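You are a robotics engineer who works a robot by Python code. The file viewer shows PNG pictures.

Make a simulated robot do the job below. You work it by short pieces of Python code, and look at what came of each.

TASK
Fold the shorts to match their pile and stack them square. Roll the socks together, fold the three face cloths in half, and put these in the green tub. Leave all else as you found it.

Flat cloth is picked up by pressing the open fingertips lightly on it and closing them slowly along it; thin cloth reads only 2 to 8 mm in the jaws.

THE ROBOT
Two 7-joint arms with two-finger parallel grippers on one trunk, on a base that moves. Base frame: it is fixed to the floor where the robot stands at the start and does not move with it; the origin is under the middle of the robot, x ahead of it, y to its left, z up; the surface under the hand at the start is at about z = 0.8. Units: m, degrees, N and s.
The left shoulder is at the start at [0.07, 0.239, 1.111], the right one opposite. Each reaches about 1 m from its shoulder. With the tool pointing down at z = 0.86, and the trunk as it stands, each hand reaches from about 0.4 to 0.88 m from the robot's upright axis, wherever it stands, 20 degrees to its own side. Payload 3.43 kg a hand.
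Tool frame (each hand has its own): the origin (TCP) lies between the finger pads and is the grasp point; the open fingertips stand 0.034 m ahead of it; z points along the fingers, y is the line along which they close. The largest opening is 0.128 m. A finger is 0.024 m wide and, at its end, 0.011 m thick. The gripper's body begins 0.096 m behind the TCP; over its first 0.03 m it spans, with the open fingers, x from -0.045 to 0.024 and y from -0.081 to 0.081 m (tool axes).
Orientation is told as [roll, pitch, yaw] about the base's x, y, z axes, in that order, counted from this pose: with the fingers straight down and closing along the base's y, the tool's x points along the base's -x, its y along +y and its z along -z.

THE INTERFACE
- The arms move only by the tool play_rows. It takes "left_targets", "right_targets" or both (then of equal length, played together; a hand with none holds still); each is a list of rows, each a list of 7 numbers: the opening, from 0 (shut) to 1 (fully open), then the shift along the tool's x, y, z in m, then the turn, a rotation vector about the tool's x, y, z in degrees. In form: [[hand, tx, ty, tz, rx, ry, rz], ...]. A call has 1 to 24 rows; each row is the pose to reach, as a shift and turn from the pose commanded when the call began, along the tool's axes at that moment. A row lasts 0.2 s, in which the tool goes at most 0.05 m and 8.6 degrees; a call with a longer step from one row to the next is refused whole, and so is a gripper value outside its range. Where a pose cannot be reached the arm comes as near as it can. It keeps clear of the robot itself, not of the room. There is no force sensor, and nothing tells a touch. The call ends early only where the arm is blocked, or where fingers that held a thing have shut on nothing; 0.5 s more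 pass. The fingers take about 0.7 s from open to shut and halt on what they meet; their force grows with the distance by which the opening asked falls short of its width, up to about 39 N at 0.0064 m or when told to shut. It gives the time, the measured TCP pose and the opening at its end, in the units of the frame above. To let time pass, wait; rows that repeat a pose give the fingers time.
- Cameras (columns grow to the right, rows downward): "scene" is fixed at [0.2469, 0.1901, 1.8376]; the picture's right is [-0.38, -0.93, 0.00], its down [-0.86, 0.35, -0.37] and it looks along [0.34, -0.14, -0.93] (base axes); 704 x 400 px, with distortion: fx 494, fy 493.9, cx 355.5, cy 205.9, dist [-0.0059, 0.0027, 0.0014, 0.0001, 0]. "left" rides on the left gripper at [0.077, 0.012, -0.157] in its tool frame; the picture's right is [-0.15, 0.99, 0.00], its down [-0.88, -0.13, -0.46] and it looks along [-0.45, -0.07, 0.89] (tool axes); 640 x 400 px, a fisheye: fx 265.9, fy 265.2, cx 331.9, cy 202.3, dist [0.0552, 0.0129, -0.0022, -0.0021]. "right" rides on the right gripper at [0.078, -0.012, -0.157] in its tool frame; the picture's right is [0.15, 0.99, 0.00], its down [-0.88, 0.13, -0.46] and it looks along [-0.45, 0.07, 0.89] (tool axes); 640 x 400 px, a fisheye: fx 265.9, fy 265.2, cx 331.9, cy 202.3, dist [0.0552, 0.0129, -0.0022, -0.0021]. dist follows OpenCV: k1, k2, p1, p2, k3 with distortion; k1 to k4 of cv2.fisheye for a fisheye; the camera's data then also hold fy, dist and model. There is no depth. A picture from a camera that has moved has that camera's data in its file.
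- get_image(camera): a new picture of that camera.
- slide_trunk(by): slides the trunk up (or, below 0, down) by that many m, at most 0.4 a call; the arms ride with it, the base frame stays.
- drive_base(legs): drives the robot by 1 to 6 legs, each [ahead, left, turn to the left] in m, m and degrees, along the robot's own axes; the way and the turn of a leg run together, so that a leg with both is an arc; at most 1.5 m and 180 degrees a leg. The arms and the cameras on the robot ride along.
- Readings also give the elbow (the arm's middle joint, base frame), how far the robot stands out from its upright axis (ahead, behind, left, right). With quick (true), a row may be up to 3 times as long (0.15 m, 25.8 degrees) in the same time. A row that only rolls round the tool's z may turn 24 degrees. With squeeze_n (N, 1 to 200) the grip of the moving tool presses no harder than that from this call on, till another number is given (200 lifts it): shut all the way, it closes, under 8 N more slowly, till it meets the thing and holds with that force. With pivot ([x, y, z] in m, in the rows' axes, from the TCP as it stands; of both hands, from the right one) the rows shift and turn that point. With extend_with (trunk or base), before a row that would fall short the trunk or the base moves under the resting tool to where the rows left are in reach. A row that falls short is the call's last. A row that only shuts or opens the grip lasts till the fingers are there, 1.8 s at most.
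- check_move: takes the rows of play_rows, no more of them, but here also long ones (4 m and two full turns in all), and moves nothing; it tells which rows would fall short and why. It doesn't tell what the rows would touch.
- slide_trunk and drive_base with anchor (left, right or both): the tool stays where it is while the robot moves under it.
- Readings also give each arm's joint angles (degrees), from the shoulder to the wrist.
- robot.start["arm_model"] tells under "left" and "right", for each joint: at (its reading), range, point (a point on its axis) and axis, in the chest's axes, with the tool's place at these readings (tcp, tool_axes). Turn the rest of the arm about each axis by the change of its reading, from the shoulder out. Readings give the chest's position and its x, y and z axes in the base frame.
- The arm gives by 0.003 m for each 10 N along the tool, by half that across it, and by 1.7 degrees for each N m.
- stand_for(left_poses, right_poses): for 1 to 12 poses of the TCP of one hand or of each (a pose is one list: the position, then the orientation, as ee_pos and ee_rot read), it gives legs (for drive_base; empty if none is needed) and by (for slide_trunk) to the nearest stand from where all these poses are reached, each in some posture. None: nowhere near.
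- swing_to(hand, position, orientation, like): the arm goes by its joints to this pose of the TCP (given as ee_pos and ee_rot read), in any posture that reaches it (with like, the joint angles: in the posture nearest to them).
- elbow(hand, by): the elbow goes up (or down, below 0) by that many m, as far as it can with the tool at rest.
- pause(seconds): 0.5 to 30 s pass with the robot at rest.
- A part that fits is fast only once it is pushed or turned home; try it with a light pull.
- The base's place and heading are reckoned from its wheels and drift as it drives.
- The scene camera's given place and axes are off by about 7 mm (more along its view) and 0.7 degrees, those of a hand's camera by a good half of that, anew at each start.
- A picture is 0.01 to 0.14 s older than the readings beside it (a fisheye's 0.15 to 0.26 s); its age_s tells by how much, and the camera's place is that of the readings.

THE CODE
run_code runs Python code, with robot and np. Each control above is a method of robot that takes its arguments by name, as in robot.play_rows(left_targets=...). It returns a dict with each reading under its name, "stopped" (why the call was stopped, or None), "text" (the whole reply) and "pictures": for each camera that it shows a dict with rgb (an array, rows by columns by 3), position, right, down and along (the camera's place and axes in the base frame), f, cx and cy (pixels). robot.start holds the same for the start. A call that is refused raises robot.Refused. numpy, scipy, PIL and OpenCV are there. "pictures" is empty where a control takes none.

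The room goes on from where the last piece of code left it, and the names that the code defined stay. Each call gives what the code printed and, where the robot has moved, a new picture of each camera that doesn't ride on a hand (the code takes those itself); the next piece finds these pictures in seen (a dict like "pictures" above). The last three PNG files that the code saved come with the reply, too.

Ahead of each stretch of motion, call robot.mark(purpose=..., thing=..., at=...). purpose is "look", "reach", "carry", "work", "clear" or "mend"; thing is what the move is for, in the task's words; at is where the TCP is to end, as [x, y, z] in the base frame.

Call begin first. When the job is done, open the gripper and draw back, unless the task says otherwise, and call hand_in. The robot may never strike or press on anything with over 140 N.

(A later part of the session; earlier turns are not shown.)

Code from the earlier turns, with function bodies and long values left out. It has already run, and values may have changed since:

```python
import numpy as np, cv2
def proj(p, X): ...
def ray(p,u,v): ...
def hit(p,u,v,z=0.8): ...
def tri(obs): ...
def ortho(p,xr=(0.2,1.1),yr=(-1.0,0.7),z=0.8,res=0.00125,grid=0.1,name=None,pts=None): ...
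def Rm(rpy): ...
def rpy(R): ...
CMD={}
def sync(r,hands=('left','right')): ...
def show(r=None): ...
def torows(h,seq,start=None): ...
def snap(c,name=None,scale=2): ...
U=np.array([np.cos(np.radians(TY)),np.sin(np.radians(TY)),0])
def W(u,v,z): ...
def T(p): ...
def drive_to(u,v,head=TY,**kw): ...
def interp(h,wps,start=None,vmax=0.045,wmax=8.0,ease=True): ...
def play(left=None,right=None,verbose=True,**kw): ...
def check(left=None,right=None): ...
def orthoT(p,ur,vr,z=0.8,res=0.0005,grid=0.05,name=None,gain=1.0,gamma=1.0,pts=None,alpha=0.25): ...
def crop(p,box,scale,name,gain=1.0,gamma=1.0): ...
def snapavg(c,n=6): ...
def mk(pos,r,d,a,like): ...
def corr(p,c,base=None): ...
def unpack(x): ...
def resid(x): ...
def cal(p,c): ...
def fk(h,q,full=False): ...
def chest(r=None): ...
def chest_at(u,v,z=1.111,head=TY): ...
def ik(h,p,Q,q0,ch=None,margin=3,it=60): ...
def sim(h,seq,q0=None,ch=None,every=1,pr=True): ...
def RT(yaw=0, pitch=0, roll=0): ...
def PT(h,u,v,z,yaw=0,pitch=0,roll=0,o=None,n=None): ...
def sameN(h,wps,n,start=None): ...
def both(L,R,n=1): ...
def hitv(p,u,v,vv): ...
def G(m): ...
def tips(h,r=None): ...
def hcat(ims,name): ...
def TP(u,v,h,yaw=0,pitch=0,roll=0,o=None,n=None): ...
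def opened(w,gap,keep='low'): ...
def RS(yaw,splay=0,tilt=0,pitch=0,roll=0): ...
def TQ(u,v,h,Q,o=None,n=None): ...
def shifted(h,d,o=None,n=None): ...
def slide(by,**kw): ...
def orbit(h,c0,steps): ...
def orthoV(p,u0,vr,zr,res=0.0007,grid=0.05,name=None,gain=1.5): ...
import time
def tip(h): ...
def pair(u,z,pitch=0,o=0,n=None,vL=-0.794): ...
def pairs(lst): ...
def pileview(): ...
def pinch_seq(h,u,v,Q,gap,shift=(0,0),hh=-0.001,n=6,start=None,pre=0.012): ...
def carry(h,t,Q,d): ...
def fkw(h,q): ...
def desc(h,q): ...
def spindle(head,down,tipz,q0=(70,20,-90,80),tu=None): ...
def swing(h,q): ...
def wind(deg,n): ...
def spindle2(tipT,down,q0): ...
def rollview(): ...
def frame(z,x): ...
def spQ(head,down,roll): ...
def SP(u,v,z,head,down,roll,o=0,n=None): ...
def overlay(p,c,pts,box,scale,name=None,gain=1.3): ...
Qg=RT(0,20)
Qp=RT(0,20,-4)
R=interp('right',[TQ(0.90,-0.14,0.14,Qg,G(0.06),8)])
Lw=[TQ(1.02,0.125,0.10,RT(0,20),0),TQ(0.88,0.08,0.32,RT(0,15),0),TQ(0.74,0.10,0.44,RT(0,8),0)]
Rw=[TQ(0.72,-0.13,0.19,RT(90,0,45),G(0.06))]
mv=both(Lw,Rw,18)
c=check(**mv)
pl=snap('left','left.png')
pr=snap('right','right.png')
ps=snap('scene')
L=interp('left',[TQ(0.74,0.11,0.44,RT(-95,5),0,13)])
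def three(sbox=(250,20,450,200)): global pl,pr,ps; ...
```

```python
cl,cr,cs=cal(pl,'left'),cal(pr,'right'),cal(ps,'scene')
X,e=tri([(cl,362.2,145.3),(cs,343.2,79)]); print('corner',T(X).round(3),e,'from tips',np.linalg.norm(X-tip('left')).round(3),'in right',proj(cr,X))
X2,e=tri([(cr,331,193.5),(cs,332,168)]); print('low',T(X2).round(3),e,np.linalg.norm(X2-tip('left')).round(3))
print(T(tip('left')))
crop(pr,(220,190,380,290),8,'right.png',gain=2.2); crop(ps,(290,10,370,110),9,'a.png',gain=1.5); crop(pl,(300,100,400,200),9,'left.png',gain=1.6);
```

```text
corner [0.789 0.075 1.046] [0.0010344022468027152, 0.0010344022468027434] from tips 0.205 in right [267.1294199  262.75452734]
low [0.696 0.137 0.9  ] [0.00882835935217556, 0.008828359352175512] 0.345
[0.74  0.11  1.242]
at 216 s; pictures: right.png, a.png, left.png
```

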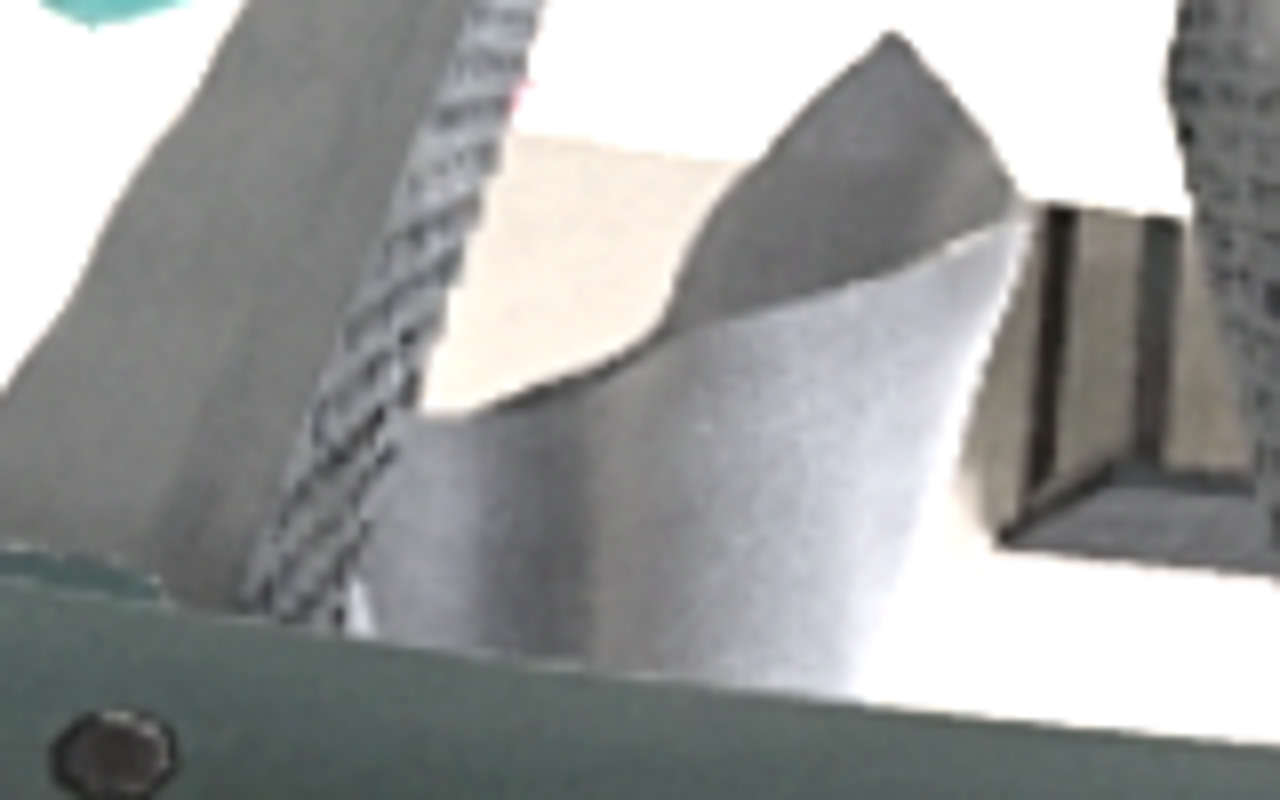

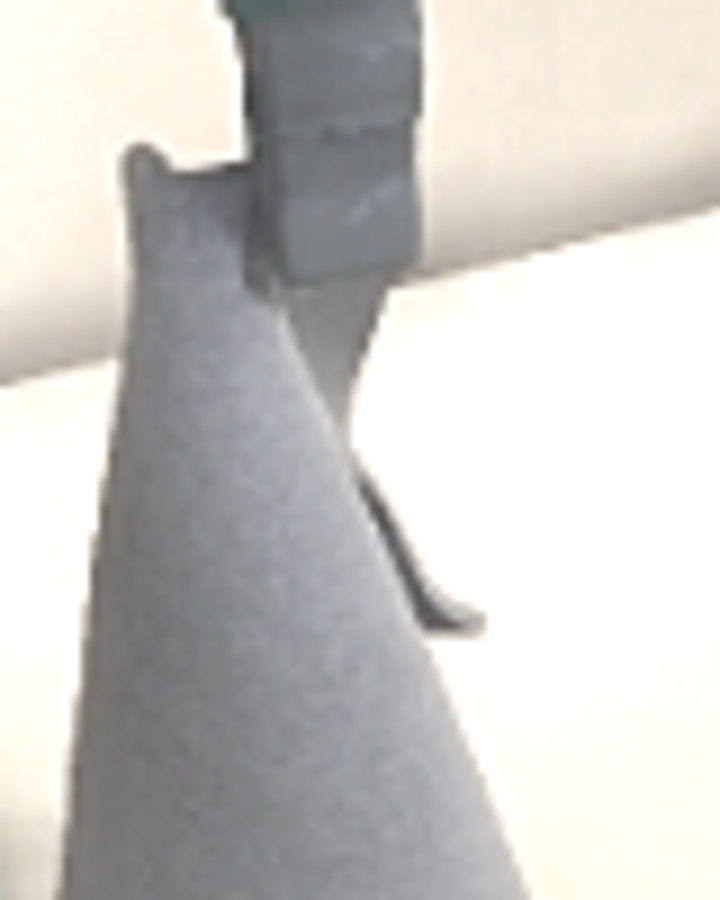

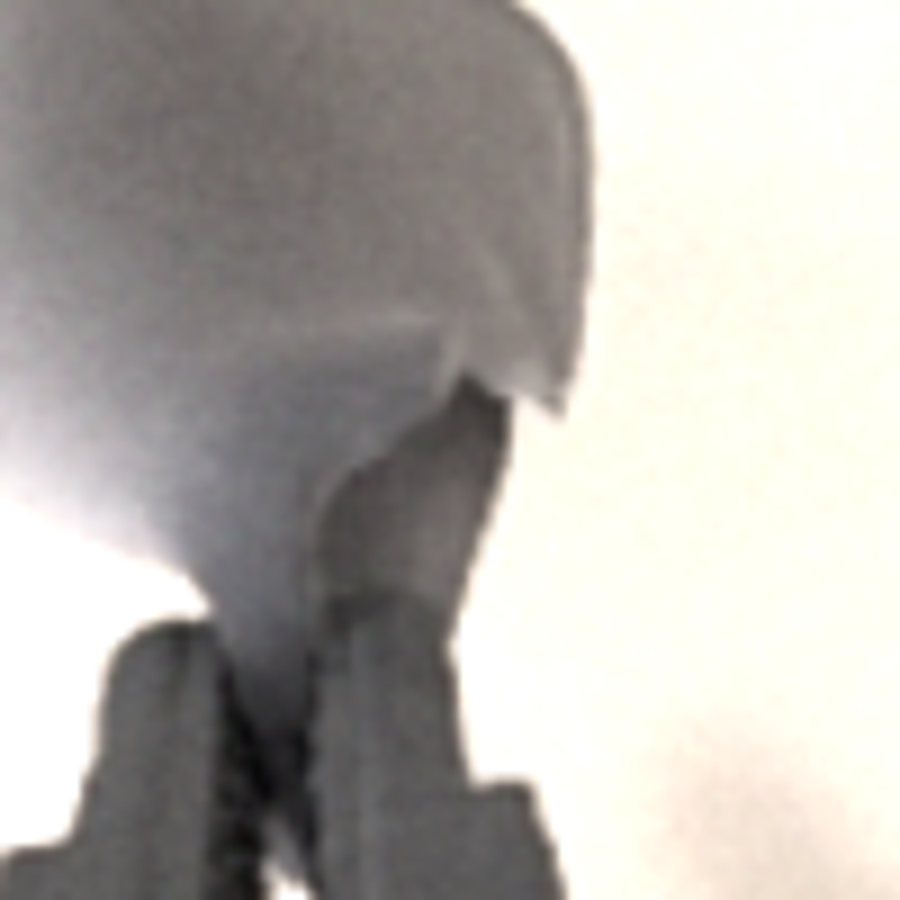

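```python
L=interp('left',[TQ(0.73,0.11,0.44,RT(-170,3),0,11)])
R=interp('right',[TQ(0.70,-0.09,0.245,RT(90,0,50),G(0.085),11)])
c=check(left=L,right=R)
robot.mark(purpose='work',thing='grey face cloth',at=list(L[-1][0]))
if 'every row' in c['text']: r=play(left=L,right=R)
time.sleep(3)
three((250,10,450,190))
```

```text
every row is in reach
t 219.2 stopped: None base [0.1714, 0.06, -5.1] chest z 1.2523
  left [0.7353, 0.0443, 1.2759] [0.4, 3.0, -175.2] open 0.0061 q [115.0, 19.8, -84.1, 93.8, 111.7, -101.4, -92.6] elb [0.65, 0.368, 1.43]
  right [0.6867, -0.1792, 1.0675] [0.0, -50.2, 84.6] open 0.085 q [78.9, 63.0, -80.5, 114.2, 121.6, -54.8, -50.9] elb [0.405, -0.574, 1.215]
at 220 s; pictures: scene, left.png, right.png, a.png
```

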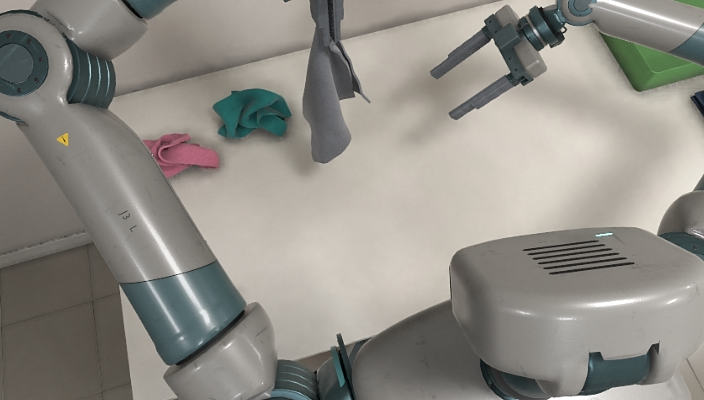

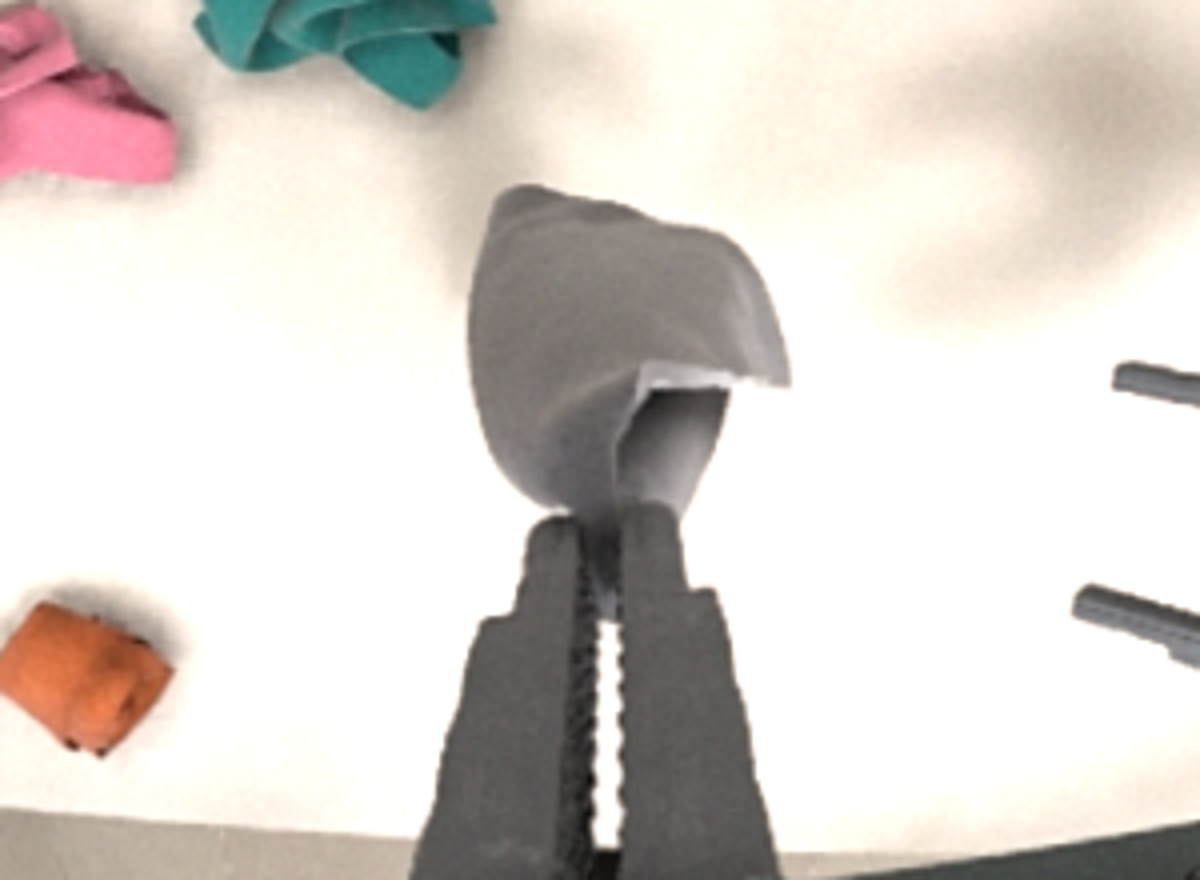

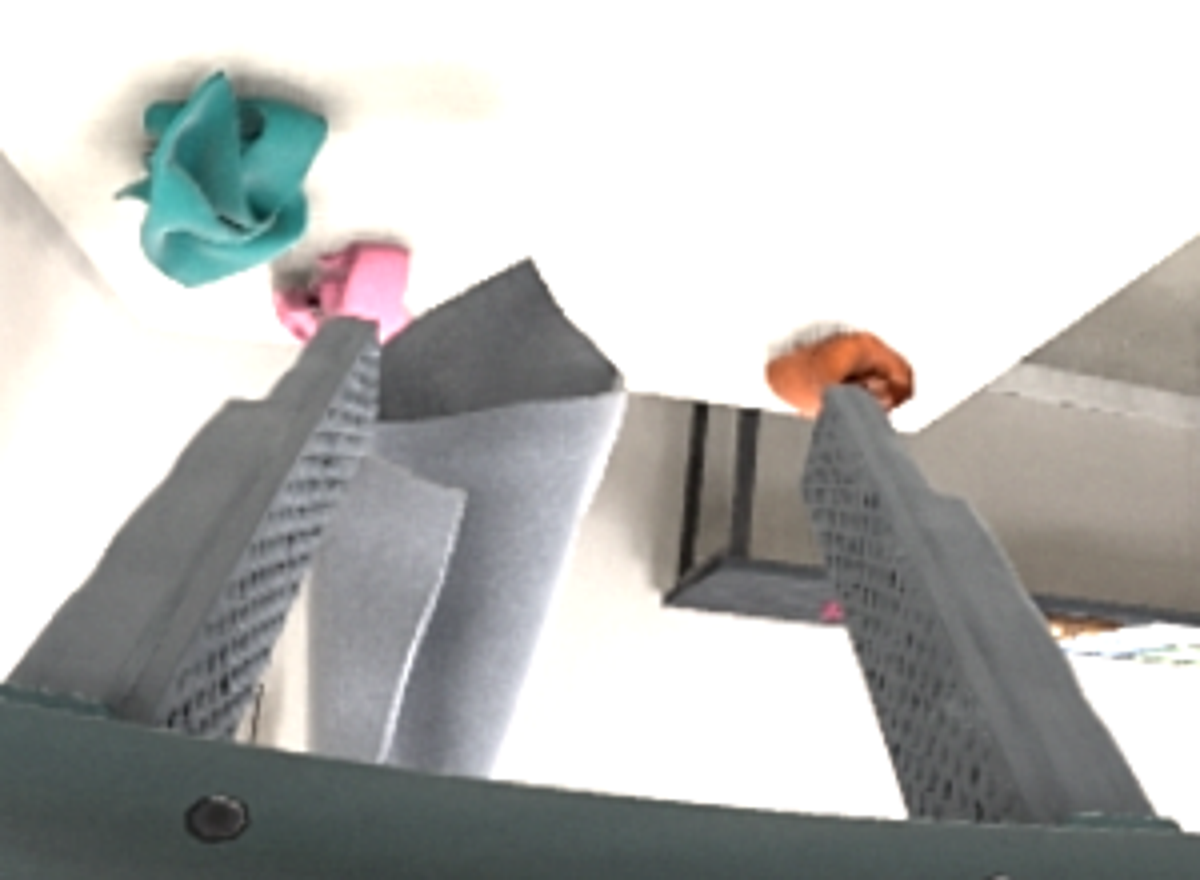

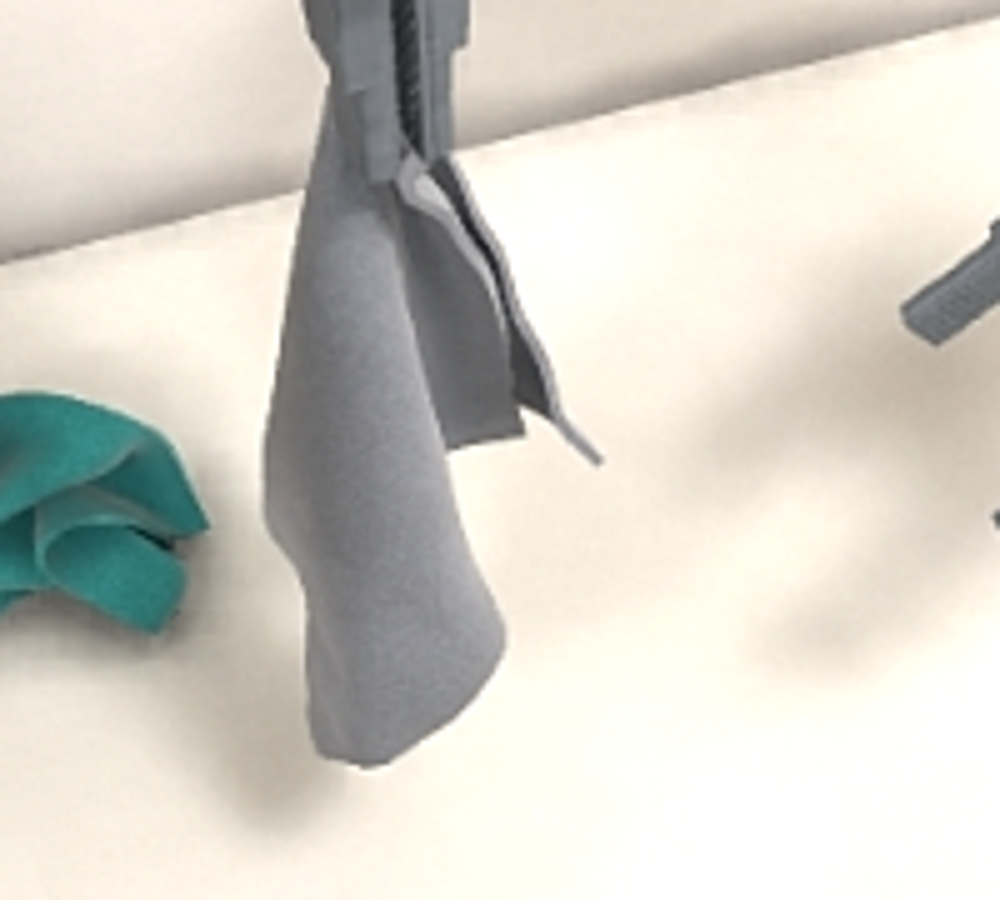

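```python
cl,cr,cs=cal(pl,'left'),cal(pr,'right'),cal(ps,'scene')
def px(box,scale,x,y): return (box[0]+x/scale-0.5,box[1]+y/scale-0.5)
XD,e=tri([(cl,*px((180,40),4,790,385)),(cs,*px((250,10),5,600,462)),(cr,*px((180,80),4,467,492))]); print('D',T(XD).round(3),np.round(e,4),np.linalg.norm(XD-tip('left')).round(3))
w=ray(cs,*px((250,10),5,524,435))
for t in np.arange(0.92,1.06,0.02):
    X=cs['position']+t*w; print(T(X).round(3),np.linalg.norm(X-tip('left')).round(3),(proj(cr,X)-[180,80]).round(0)*4)
# outline of the D sheet: points of the right picture put on the scene picture's edge line
def onto(p1,uv,p2,line):
    best=None
    for s in np.linspace(0,1,41):
        q=np.array(line[0])*(1-s)+np.array(line[1])*s; X,e=tri([(p1,*uv),(p2,*q)])
        if best is None or e[0]<best[1]: best=(X,e[0],s)
    return best
b=onto(cr,px((180,80),4,420,640),cs,[px((250,10),5,600,462),px((250,10),5,500,270)]); print('edge up',T(b[0]).round(3),b[1:])
b=onto(cr,px((180,80),4,365,455),cl,[px((180,40),4,790,385),px((180,40),4,730,235)]); print('edge low',T(b[0]).round(3),b[1:])
```

```text
D [0.73  0.044 1.038] [0.0039 0.0023 0.0035] 0.214
[0.731 0.071 1.066] 0.18 [464. 592.]
[0.742 0.068 1.05 ] 0.197 [436. 536.]
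[0.753 0.065 1.034] 0.215 [412. 484.]
[0.764 0.062 1.017] 0.233 [388. 428.]
[0.775 0.059 1.001] 0.251 [364. 376.]
[0.786 0.055 0.984] 0.269 [340. 324.]
[0.797 0.052 0.968] 0.288 [316. 272.]
[0.808 0.049 0.951] 0.307 [292. 224.]
edge up [0.743 0.056 1.085] (0.00040404014996643303, np.float64(0.47500000000000003))
edge low [0.772 0.066 1.025] (0.00013070688322991457, np.float64(0.8))
at 220 s; pictures: none, as the robot has not moved
```

```python
dL=W(0.065,0,0)
e2=W(0.85,0.45,-0.26); e2/=np.linalg.norm(e2); e1=W(0.26,0.24,0.94); e1-=e2*(e1@e2); e1/=np.linalg.norm(e1); nn=np.cross(e1,e2)
QD=frame(e2,-e1); print(T(nn).round(2),T(QD[:,1]).round(2))
def TIPQ(X,Q,o=None,n=None): return (X-0.034*Q[:,2],Q,o,n)
pre=XD+dL+0.013*e1-0.04*e2-0.008*nn
mv=both([shifted('left',dL,0)[:3]],[TIPQ(pre,QD,G(0.032))[:3]],10); c=check(**mv); sim('right',mv['right'],every=5)
robot.mark(purpose='reach',thing='grey face cloth',at=list(pre))
if 'every row' in c['text']: r=play(**mv)
time.sleep(3)
three((280,0,480,180))
```

```text
[-0.49  0.87 -0.09] [-0.49  0.87 -0.09]
every row is in reach
right 0 [ 0.704 -0.104  1.069] [ 76.  63. -78. 117. 115. -49. -43.] err 0.0 0.0 elb [ 0.45 -0.54  1.2 ]
right 5 [ 0.723 -0.043  1.07 ] [ 61.  58. -70. 135.  43. -39.  30.] err 0.0 0.0 elb [ 0.46 -0.52  1.14]
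right 9 [0.739 0.006 1.071] [ 45.  38. -62. 141.   2. -70.  53.] err 0.0 0.0 elb [ 0.5  -0.41  1.01]
t 222.8 stopped: None base [0.1714, 0.06, -5.1] chest z 1.251
  left [0.8002, 0.0391, 1.2758] [0.4, 2.9, -175.2] open 0.0061 q [113.8, 16.4, -86.1, 80.4, 108.2, -102.6, -103.1] elb [0.657, 0.342, 1.423]
  right [0.7369, -0.0606, 1.0702] [-17.8, -74.2, 41.2] open 0.032 q [47.5, 39.7, -65.1, 141.5, 0.8, -70.5, 55.9] elb [0.463, -0.463, 1.026]
at 225 s; pictures: scene, left.png, right.png, a.png
```

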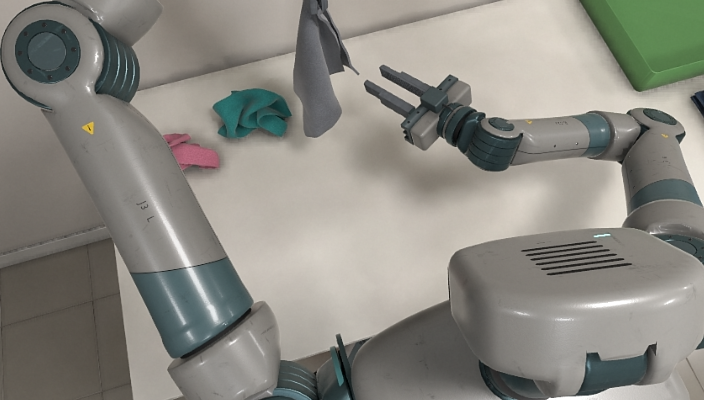

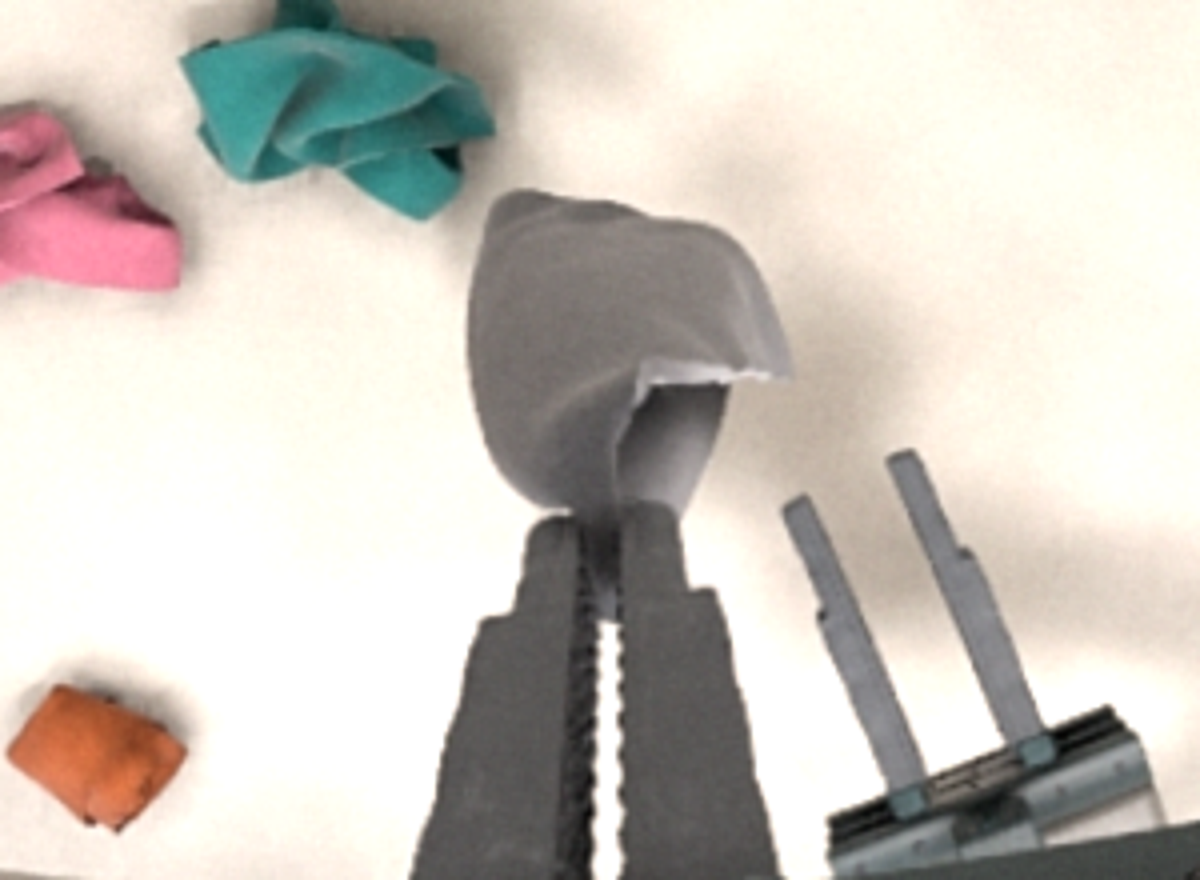

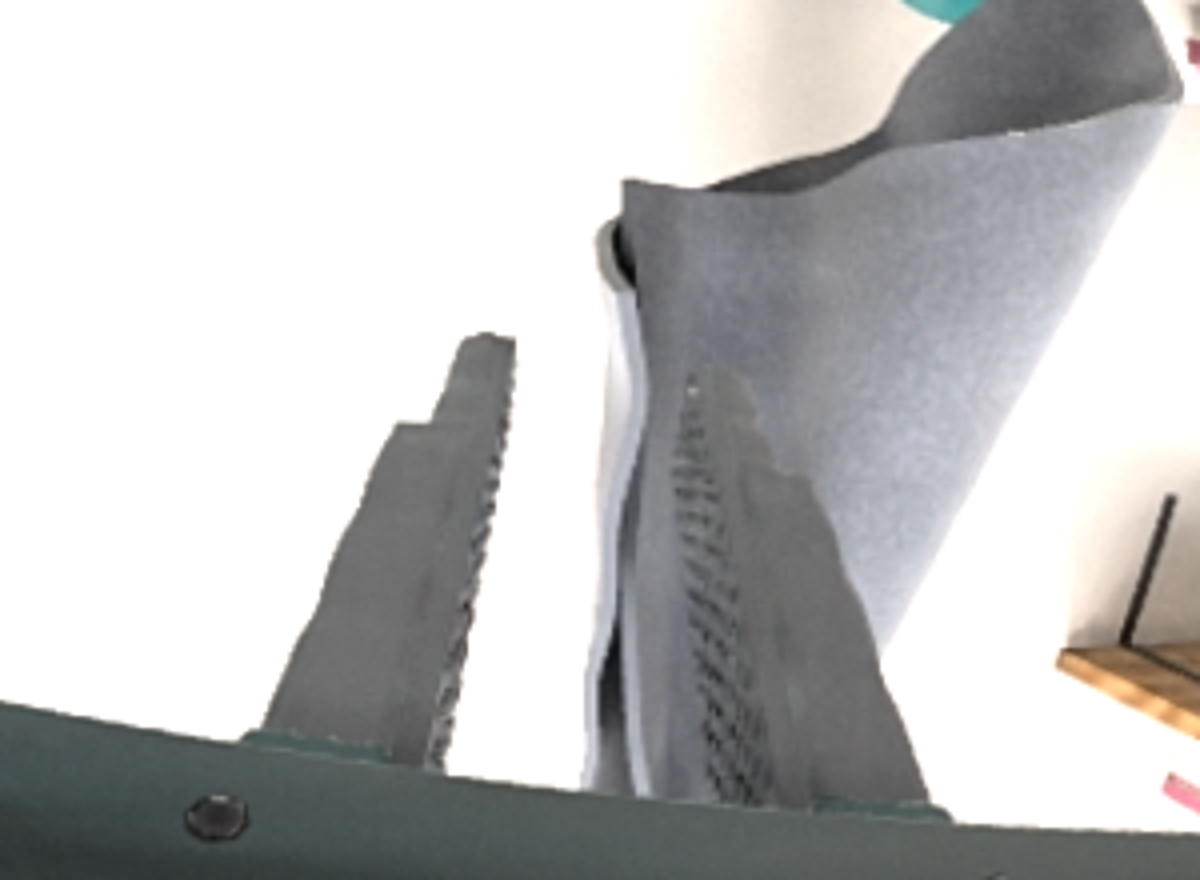

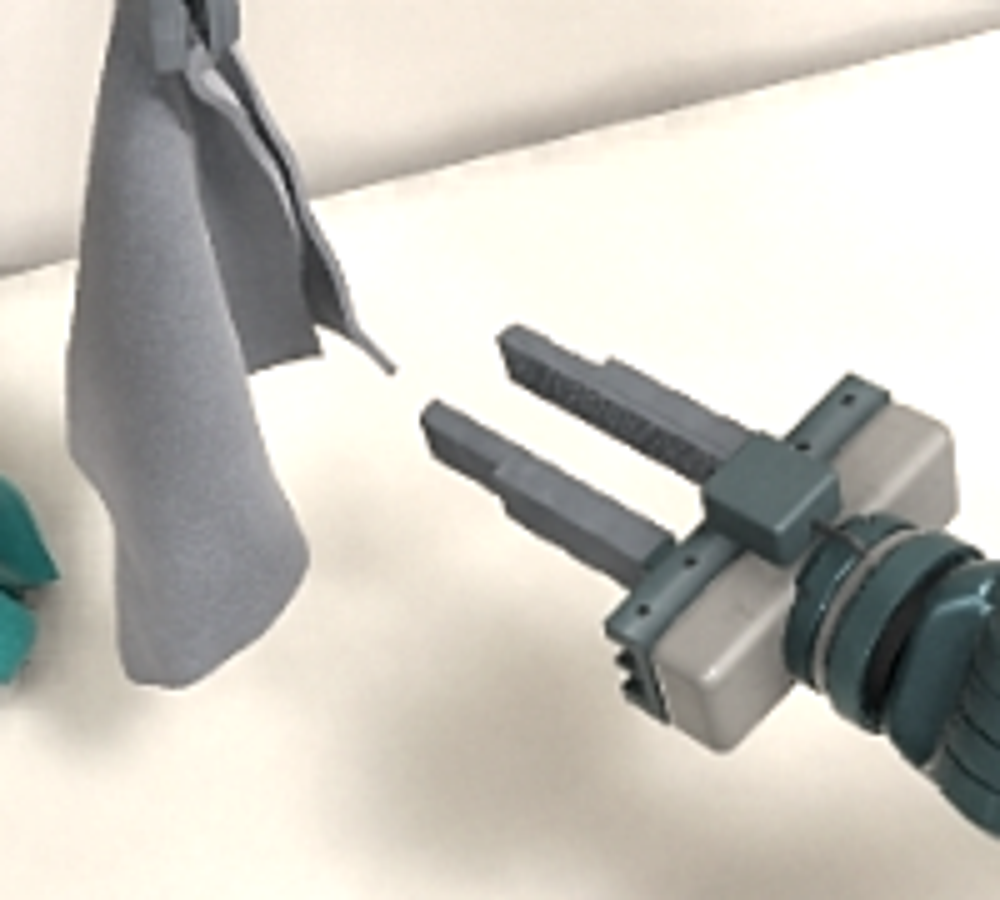

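```python
cl,cr,cs=cal(pl,'left'),cal(pr,'right'),cal(ps,'scene')
XD2,e=tri([(cl,*px((180,40),4,790,378)),(cs,*px((280,0),5,394,372))]); print(T(XD2).round(3),e,(proj(cr,XD2)+0.5-[180,80])*4)
XC,e=tri([(cr,*px((180,80),4,623,180)),(cs,*px((280,0),5,322,352))]); print('C',T(XC).round(3),e,np.linalg.norm(XC-tip('left')))
print('D in tool',(QD.T@(XD2-tip('right'))).round(3),'C in tool',(QD.T@(XC-tip('right'))).round(3))
d=QD.T@(XD2-tip('right'))
X=tip('right')+QD@np.array([d[0]-0.011,d[1]-0.007,d[2]+0.027])
R=interp('right',[TIPQ(X,QD,G(0.032),5),TIPQ(X+0.007*QD[:,1],QD,0,3)]); R+=[R[-1]]
robot.mark(purpose='reach',thing='grey face cloth',at=list(R[-1][0]))
r=play(right=R)
three((280,0,480,180))
```

```text
[0.795 0.046 1.041] [0.002084276331034034, 0.002084276331034048] [657.3619246  302.88115692]
C [0.838 0.059 1.011] [0.0032736895159794846, 0.0032736895159795327] 0.2407894831272158
D in tool [0.01  0.009 0.04 ] C in tool [0.028 0.003 0.09 ]
t 227.4 stopped: None base [0.1714, 0.06, -5.1] chest z 1.2518
  left [0.8004, 0.0393, 1.2759] [0.5, 2.9, -175.2] open 0.0061 q [113.8, 16.5, -86.2, 80.5, 108.2, -102.5, -103.0] elb [0.657, 0.342, 1.423]
  right [0.7928, -0.0266, 1.0521] [-17.7, -74.1, 41.1] open 0.0036 q [49.0, 33.4, -66.2, 130.4, 0.1, -65.7, 54.8] elb [0.491, -0.425, 1.017]
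at 228 s; pictures: scene, left.png, right.png, a.png
```

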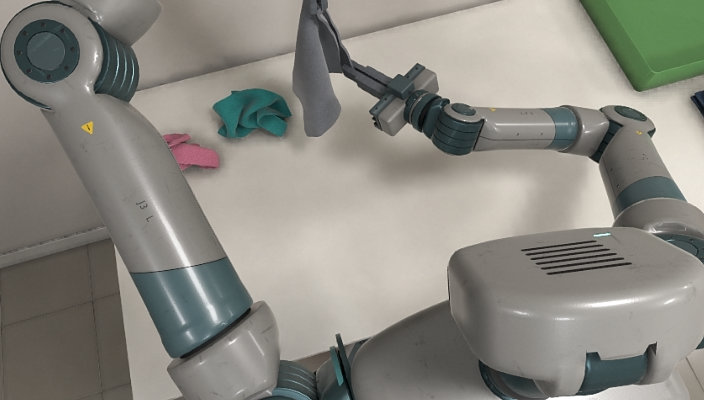

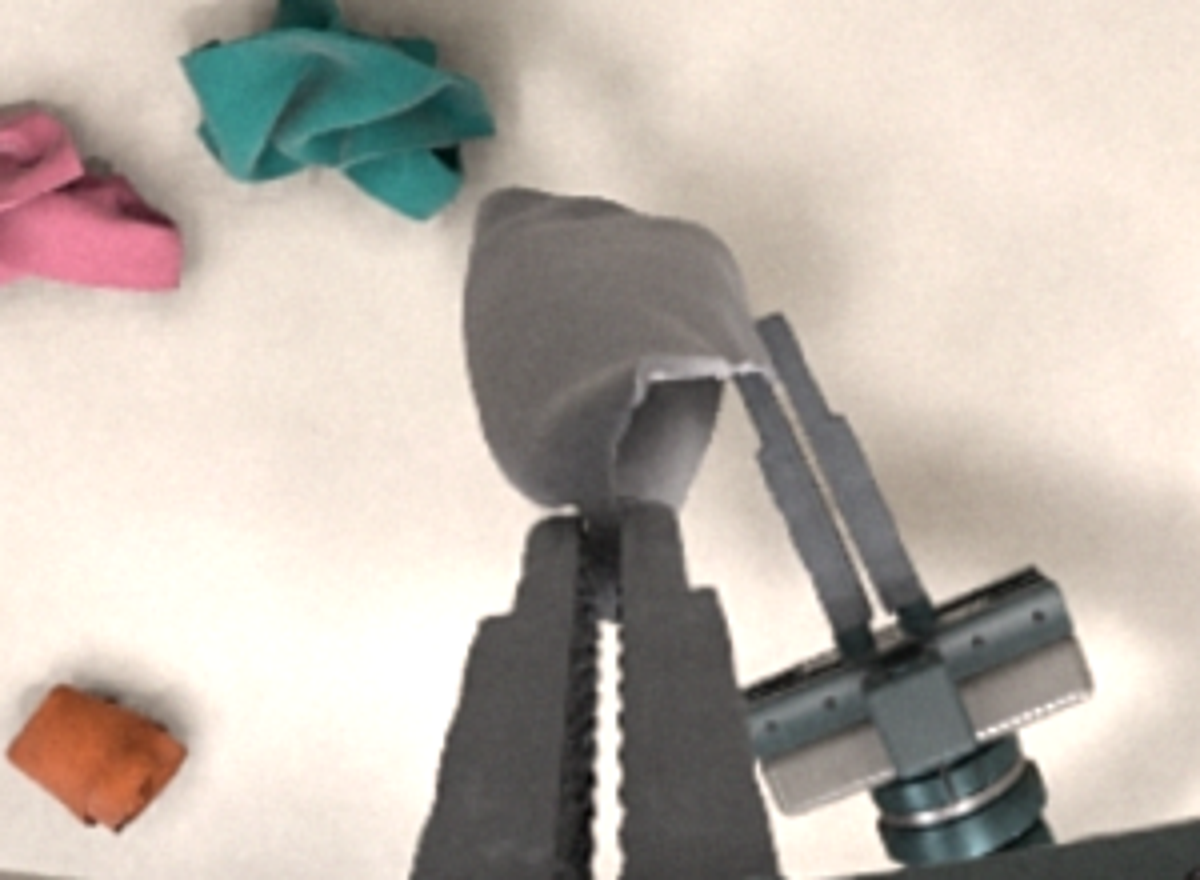

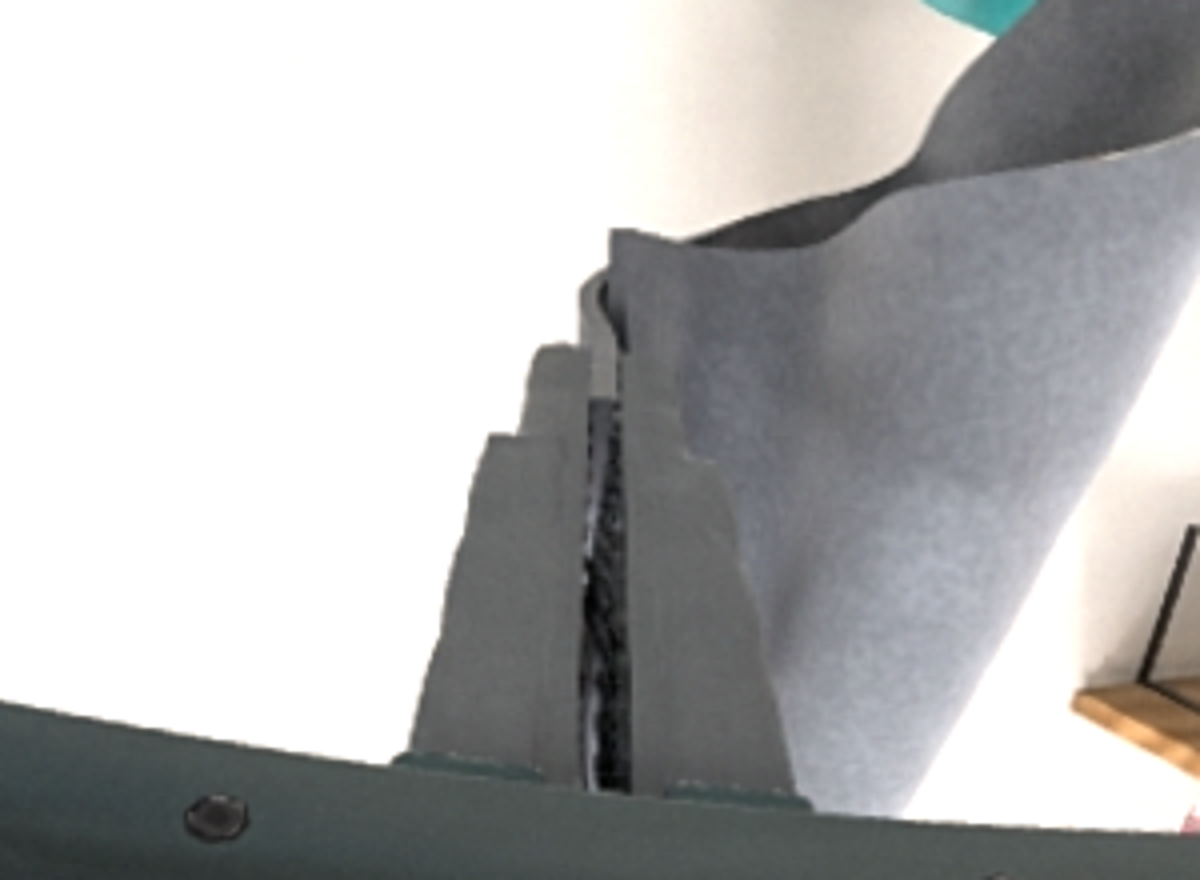

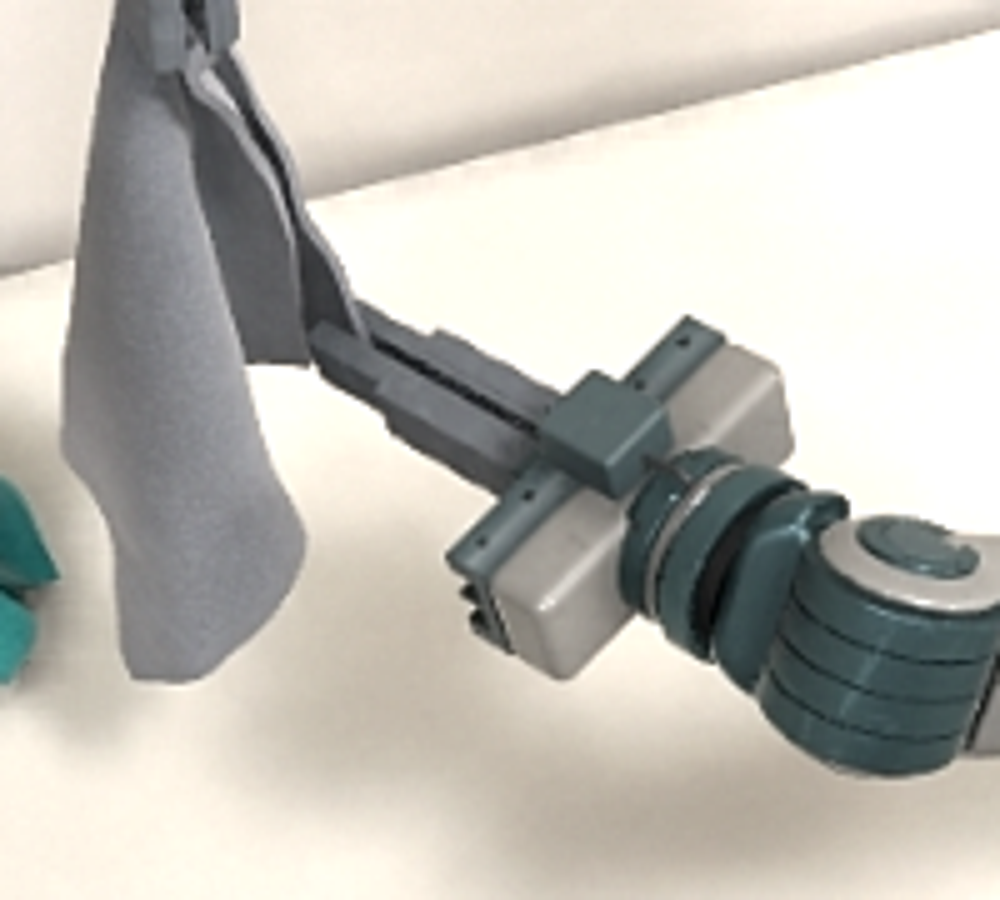

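```python
mv=both([TQ(0.66,0.11,0.355,RT(-255),0)],[TQ(0.73,-0.06,0.29,RT(70,20,35),0),TQ(0.66,-0.122,0.366,RT(90),0)],16); print(len(mv['left'])); c=check(**mv)
print([round(np.linalg.norm((a[0]+0.034*a[1][:,2])-(b[0]+0.034*b[1][:,2])),3) for a,b in zip(mv['left'],mv['right'])])
robot.mark(purpose='work',thing='grey face cloth',at=list(mv['right'][-1][0]))
if 'every row' in c['text']: r=play(**mv)
time.sleep(2)
pl=snap('left'); pr=snap('right'); hcat([pl['rgb'],pr['rgb']],'b.png'); ps=snap('scene'); crop(ps,(280,20,560,220),4.5,'a.png',gain=1.4);
```

```text
16
every row is in reach
[np.float64(0.199), np.float64(0.193), np.float64(0.189), np.float64(0.186), np.float64(0.185), np.float64(0.186), np.float64(0.189), np.float64(0.193), np.float64(0.198), np.float64(0.198), np.float64(0.2), np.float64(0.203), np.float64(0.208), np.float64(0.215), np.float64(0.223), np.float64(0.232)]
t 232.0 stopped: None base [0.1714, 0.06, -5.1] chest z 1.2514
  left [0.6678, 0.0513, 1.1908] [0.1, 0.1, 99.9] open 0.0058 q [102.6, 21.9, -76.7, 110.9, 107.5, -102.1, -162.5] elb [0.675, 0.381, 1.348]
  right [0.647, -0.1813, 1.2013] [-0.2, -0.1, 84.6] open 0.0036 q [107.7, 42.7, -81.3, 117.5, 111.1, -101.7, -12.0] elb [0.514, -0.483, 1.359]
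at 235 s; pictures: scene, b.png, a.png
```

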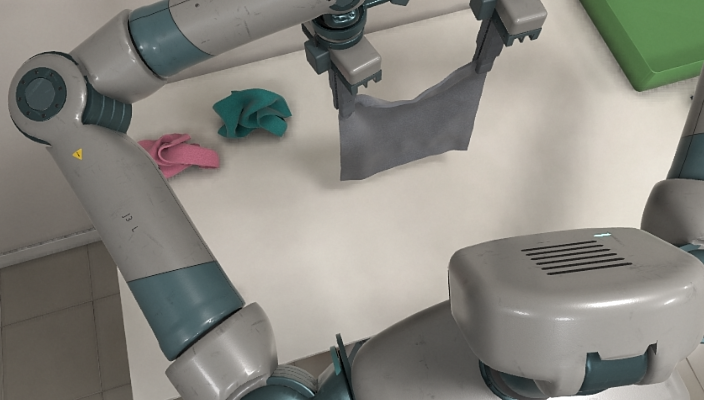

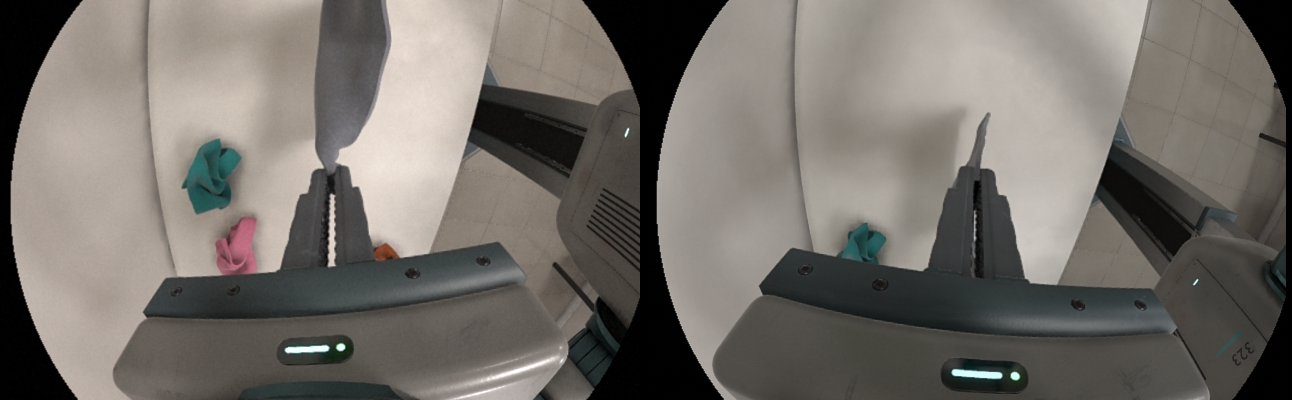

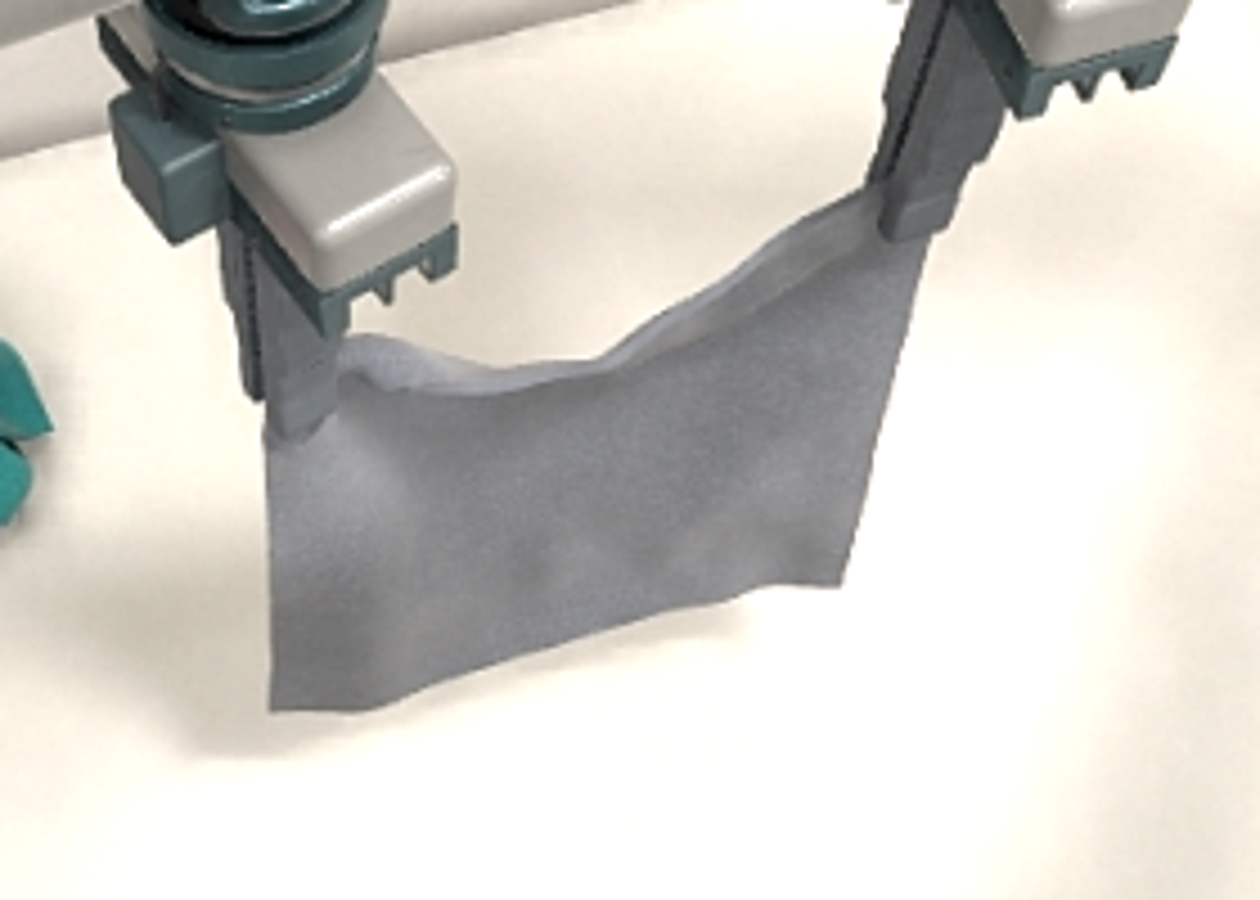

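```python
cs=cal(ps,'scene'); cr=cal(pr,'right')
def hitu(p,uv,u0):
    w=ray(p,*uv); t=(u0-p['position']@U)/(w@U); return T(p['position']+t*w)
X,e=tri([(cs,*px((280,20),4.5,840,587)),(cr,342.5,112)]); print('right bottom',T(X).round(3),e)
print('left bottom',hitu(cs,px((280,20),4.5,270,710),0.66).round(3),'right bottom',hitu(cs,px((280,20),4.5,840,587),0.66).round(3))
def pair2(u,h,vc,half,pitch=0,o=0,n=None,dl=0.0,dr=0.011,yl=-248,yr=90,lean=0):
    """two hands holding one edge; dl,dr: how much nearer the edge each hand holds, taken along the cloth (lean 0: hanging, 1: lying towards -u)"""
    def one(v,d,y): return TQ(u+d*lean,v,h+d*(1-lean),RT(y,pitch),o,n)
    return one(vc+half,dl,yl),one(vc-half,dr,yr)
def pairs2(ws): return dict(left=interp('left',[w[0] for w in ws]),right=interp('right',[w[1] for w in ws]))
vc=-0.14; hf=0.121
ws=[pair2(0.735,0.262,vc,hf,n=7),pair2(0.715,0.24,vc,hf,n=2),pair2(0.67,0.215,vc,hf,n=3),pair2(0.60,0.15,vc,hf,n=4)]
mv=pairs2(ws); print(len(mv['left']),len(mv['right'])); c=check(**mv); sim('left',mv['left'],every=3);
```

```text
right bottom [ 0.644 -0.143  0.903] [0.0034775432662100627, 0.0034775432662099725]
left bottom [0.66  0.127 0.903] right bottom [ 0.66  -0.161  0.862]
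16 16
every row is in reach
left 0 [0.671 0.092 1.178] [ 103.   20.  -80.  108.  106. -100. -163.] err 0.0 0.0 elb [0.64 0.42 1.35]
left 3 [0.703 0.036 1.138] [ 100.   12.  -84.   99.  101.  -97. -163.] err 0.0 0.0 elb [0.66 0.37 1.33]
left 6 [ 0.735 -0.019  1.098] [  97.    5.  -87.   88.   97.  -94. -164.] err 0.0 0.0 elb [0.67 0.31 1.31]
left 9 [ 0.7   -0.019  1.068] [  96.    6.  -90.   95.   96.  -90. -158.] err 0.0 0.0 elb [0.67 0.32 1.3 ]
left 12 [ 0.653 -0.019  1.035] [  96.    6.  -94.  104.   95.  -85. -150.] err 0.0 0.0 elb [0.67 0.32 1.3 ]
left 15 [ 0.6   -0.019  0.986] [  95.    4.  -99.  112.   91.  -80. -140.] err 0.0 0.0 elb [0.67 0.31 1.28]
at 235 s; pictures: scene
```

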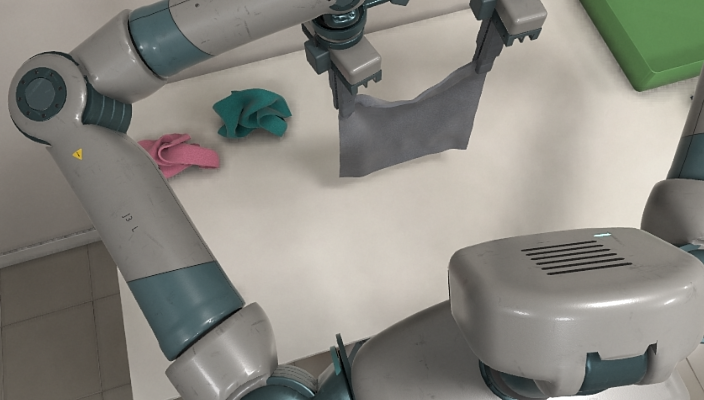

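```python
hf=0.122
ws=[pair2(0.735,0.275,vc,hf,n=7),pair2(0.715,0.25,vc,hf,n=2),pair2(0.67,0.225,vc,hf,n=3),pair2(0.585,0.15,vc,hf,n=5)]
mv=pairs2(ws); c=check(**mv)
robot.mark(purpose='work',thing='grey face cloth',at=list(mv['right'][-1][0]))
if 'every row' in c['text']: r=play(**mv)
def tableview(ur,vr,z=0.804,res=0.0007,gain=1.4):
    global pl,pr,ps
    pl=snap('left'); pr=snap('right'); ps=snap('scene'); hcat([pl['rgb'],pr['rgb']],'b.png')
    tp=[T(t) for h in('left','right') for t in tips(h)]
    orthoT(cal(ps,'scene'),ur,vr,z=z,res=res*0.7,gain=gain,name='c.png')
    hcat([orthoT(cal(p,c),ur,vr,z=z,res=res,gain=gain) for p,c in((pl,'left'),(pr,'right'))],'a.png')
tableview((0.48,0.85),(-0.36,0.08))
```

```text
every row is in reach
t 239.3 stopped: None base [0.1714, 0.06, -5.1] chest z 1.2532
  left [0.581, -0.0696, 0.9857] [0.0, 0.1, 106.8] open 0.0061 q [87.4, 4.6, -92.4, 115.0, 86.3, -88.7, -137.3] elb [0.694, 0.25, 1.233]
  right [0.5589, -0.3142, 0.9956] [-0.2, -0.1, 84.6] open 0.0036 q [86.1, 69.3, -89.2, 136.4, 86.6, -88.8, -23.0] elb [0.365, -0.592, 1.242]
at 240 s; pictures: scene, b.png, c.png, a.png
```

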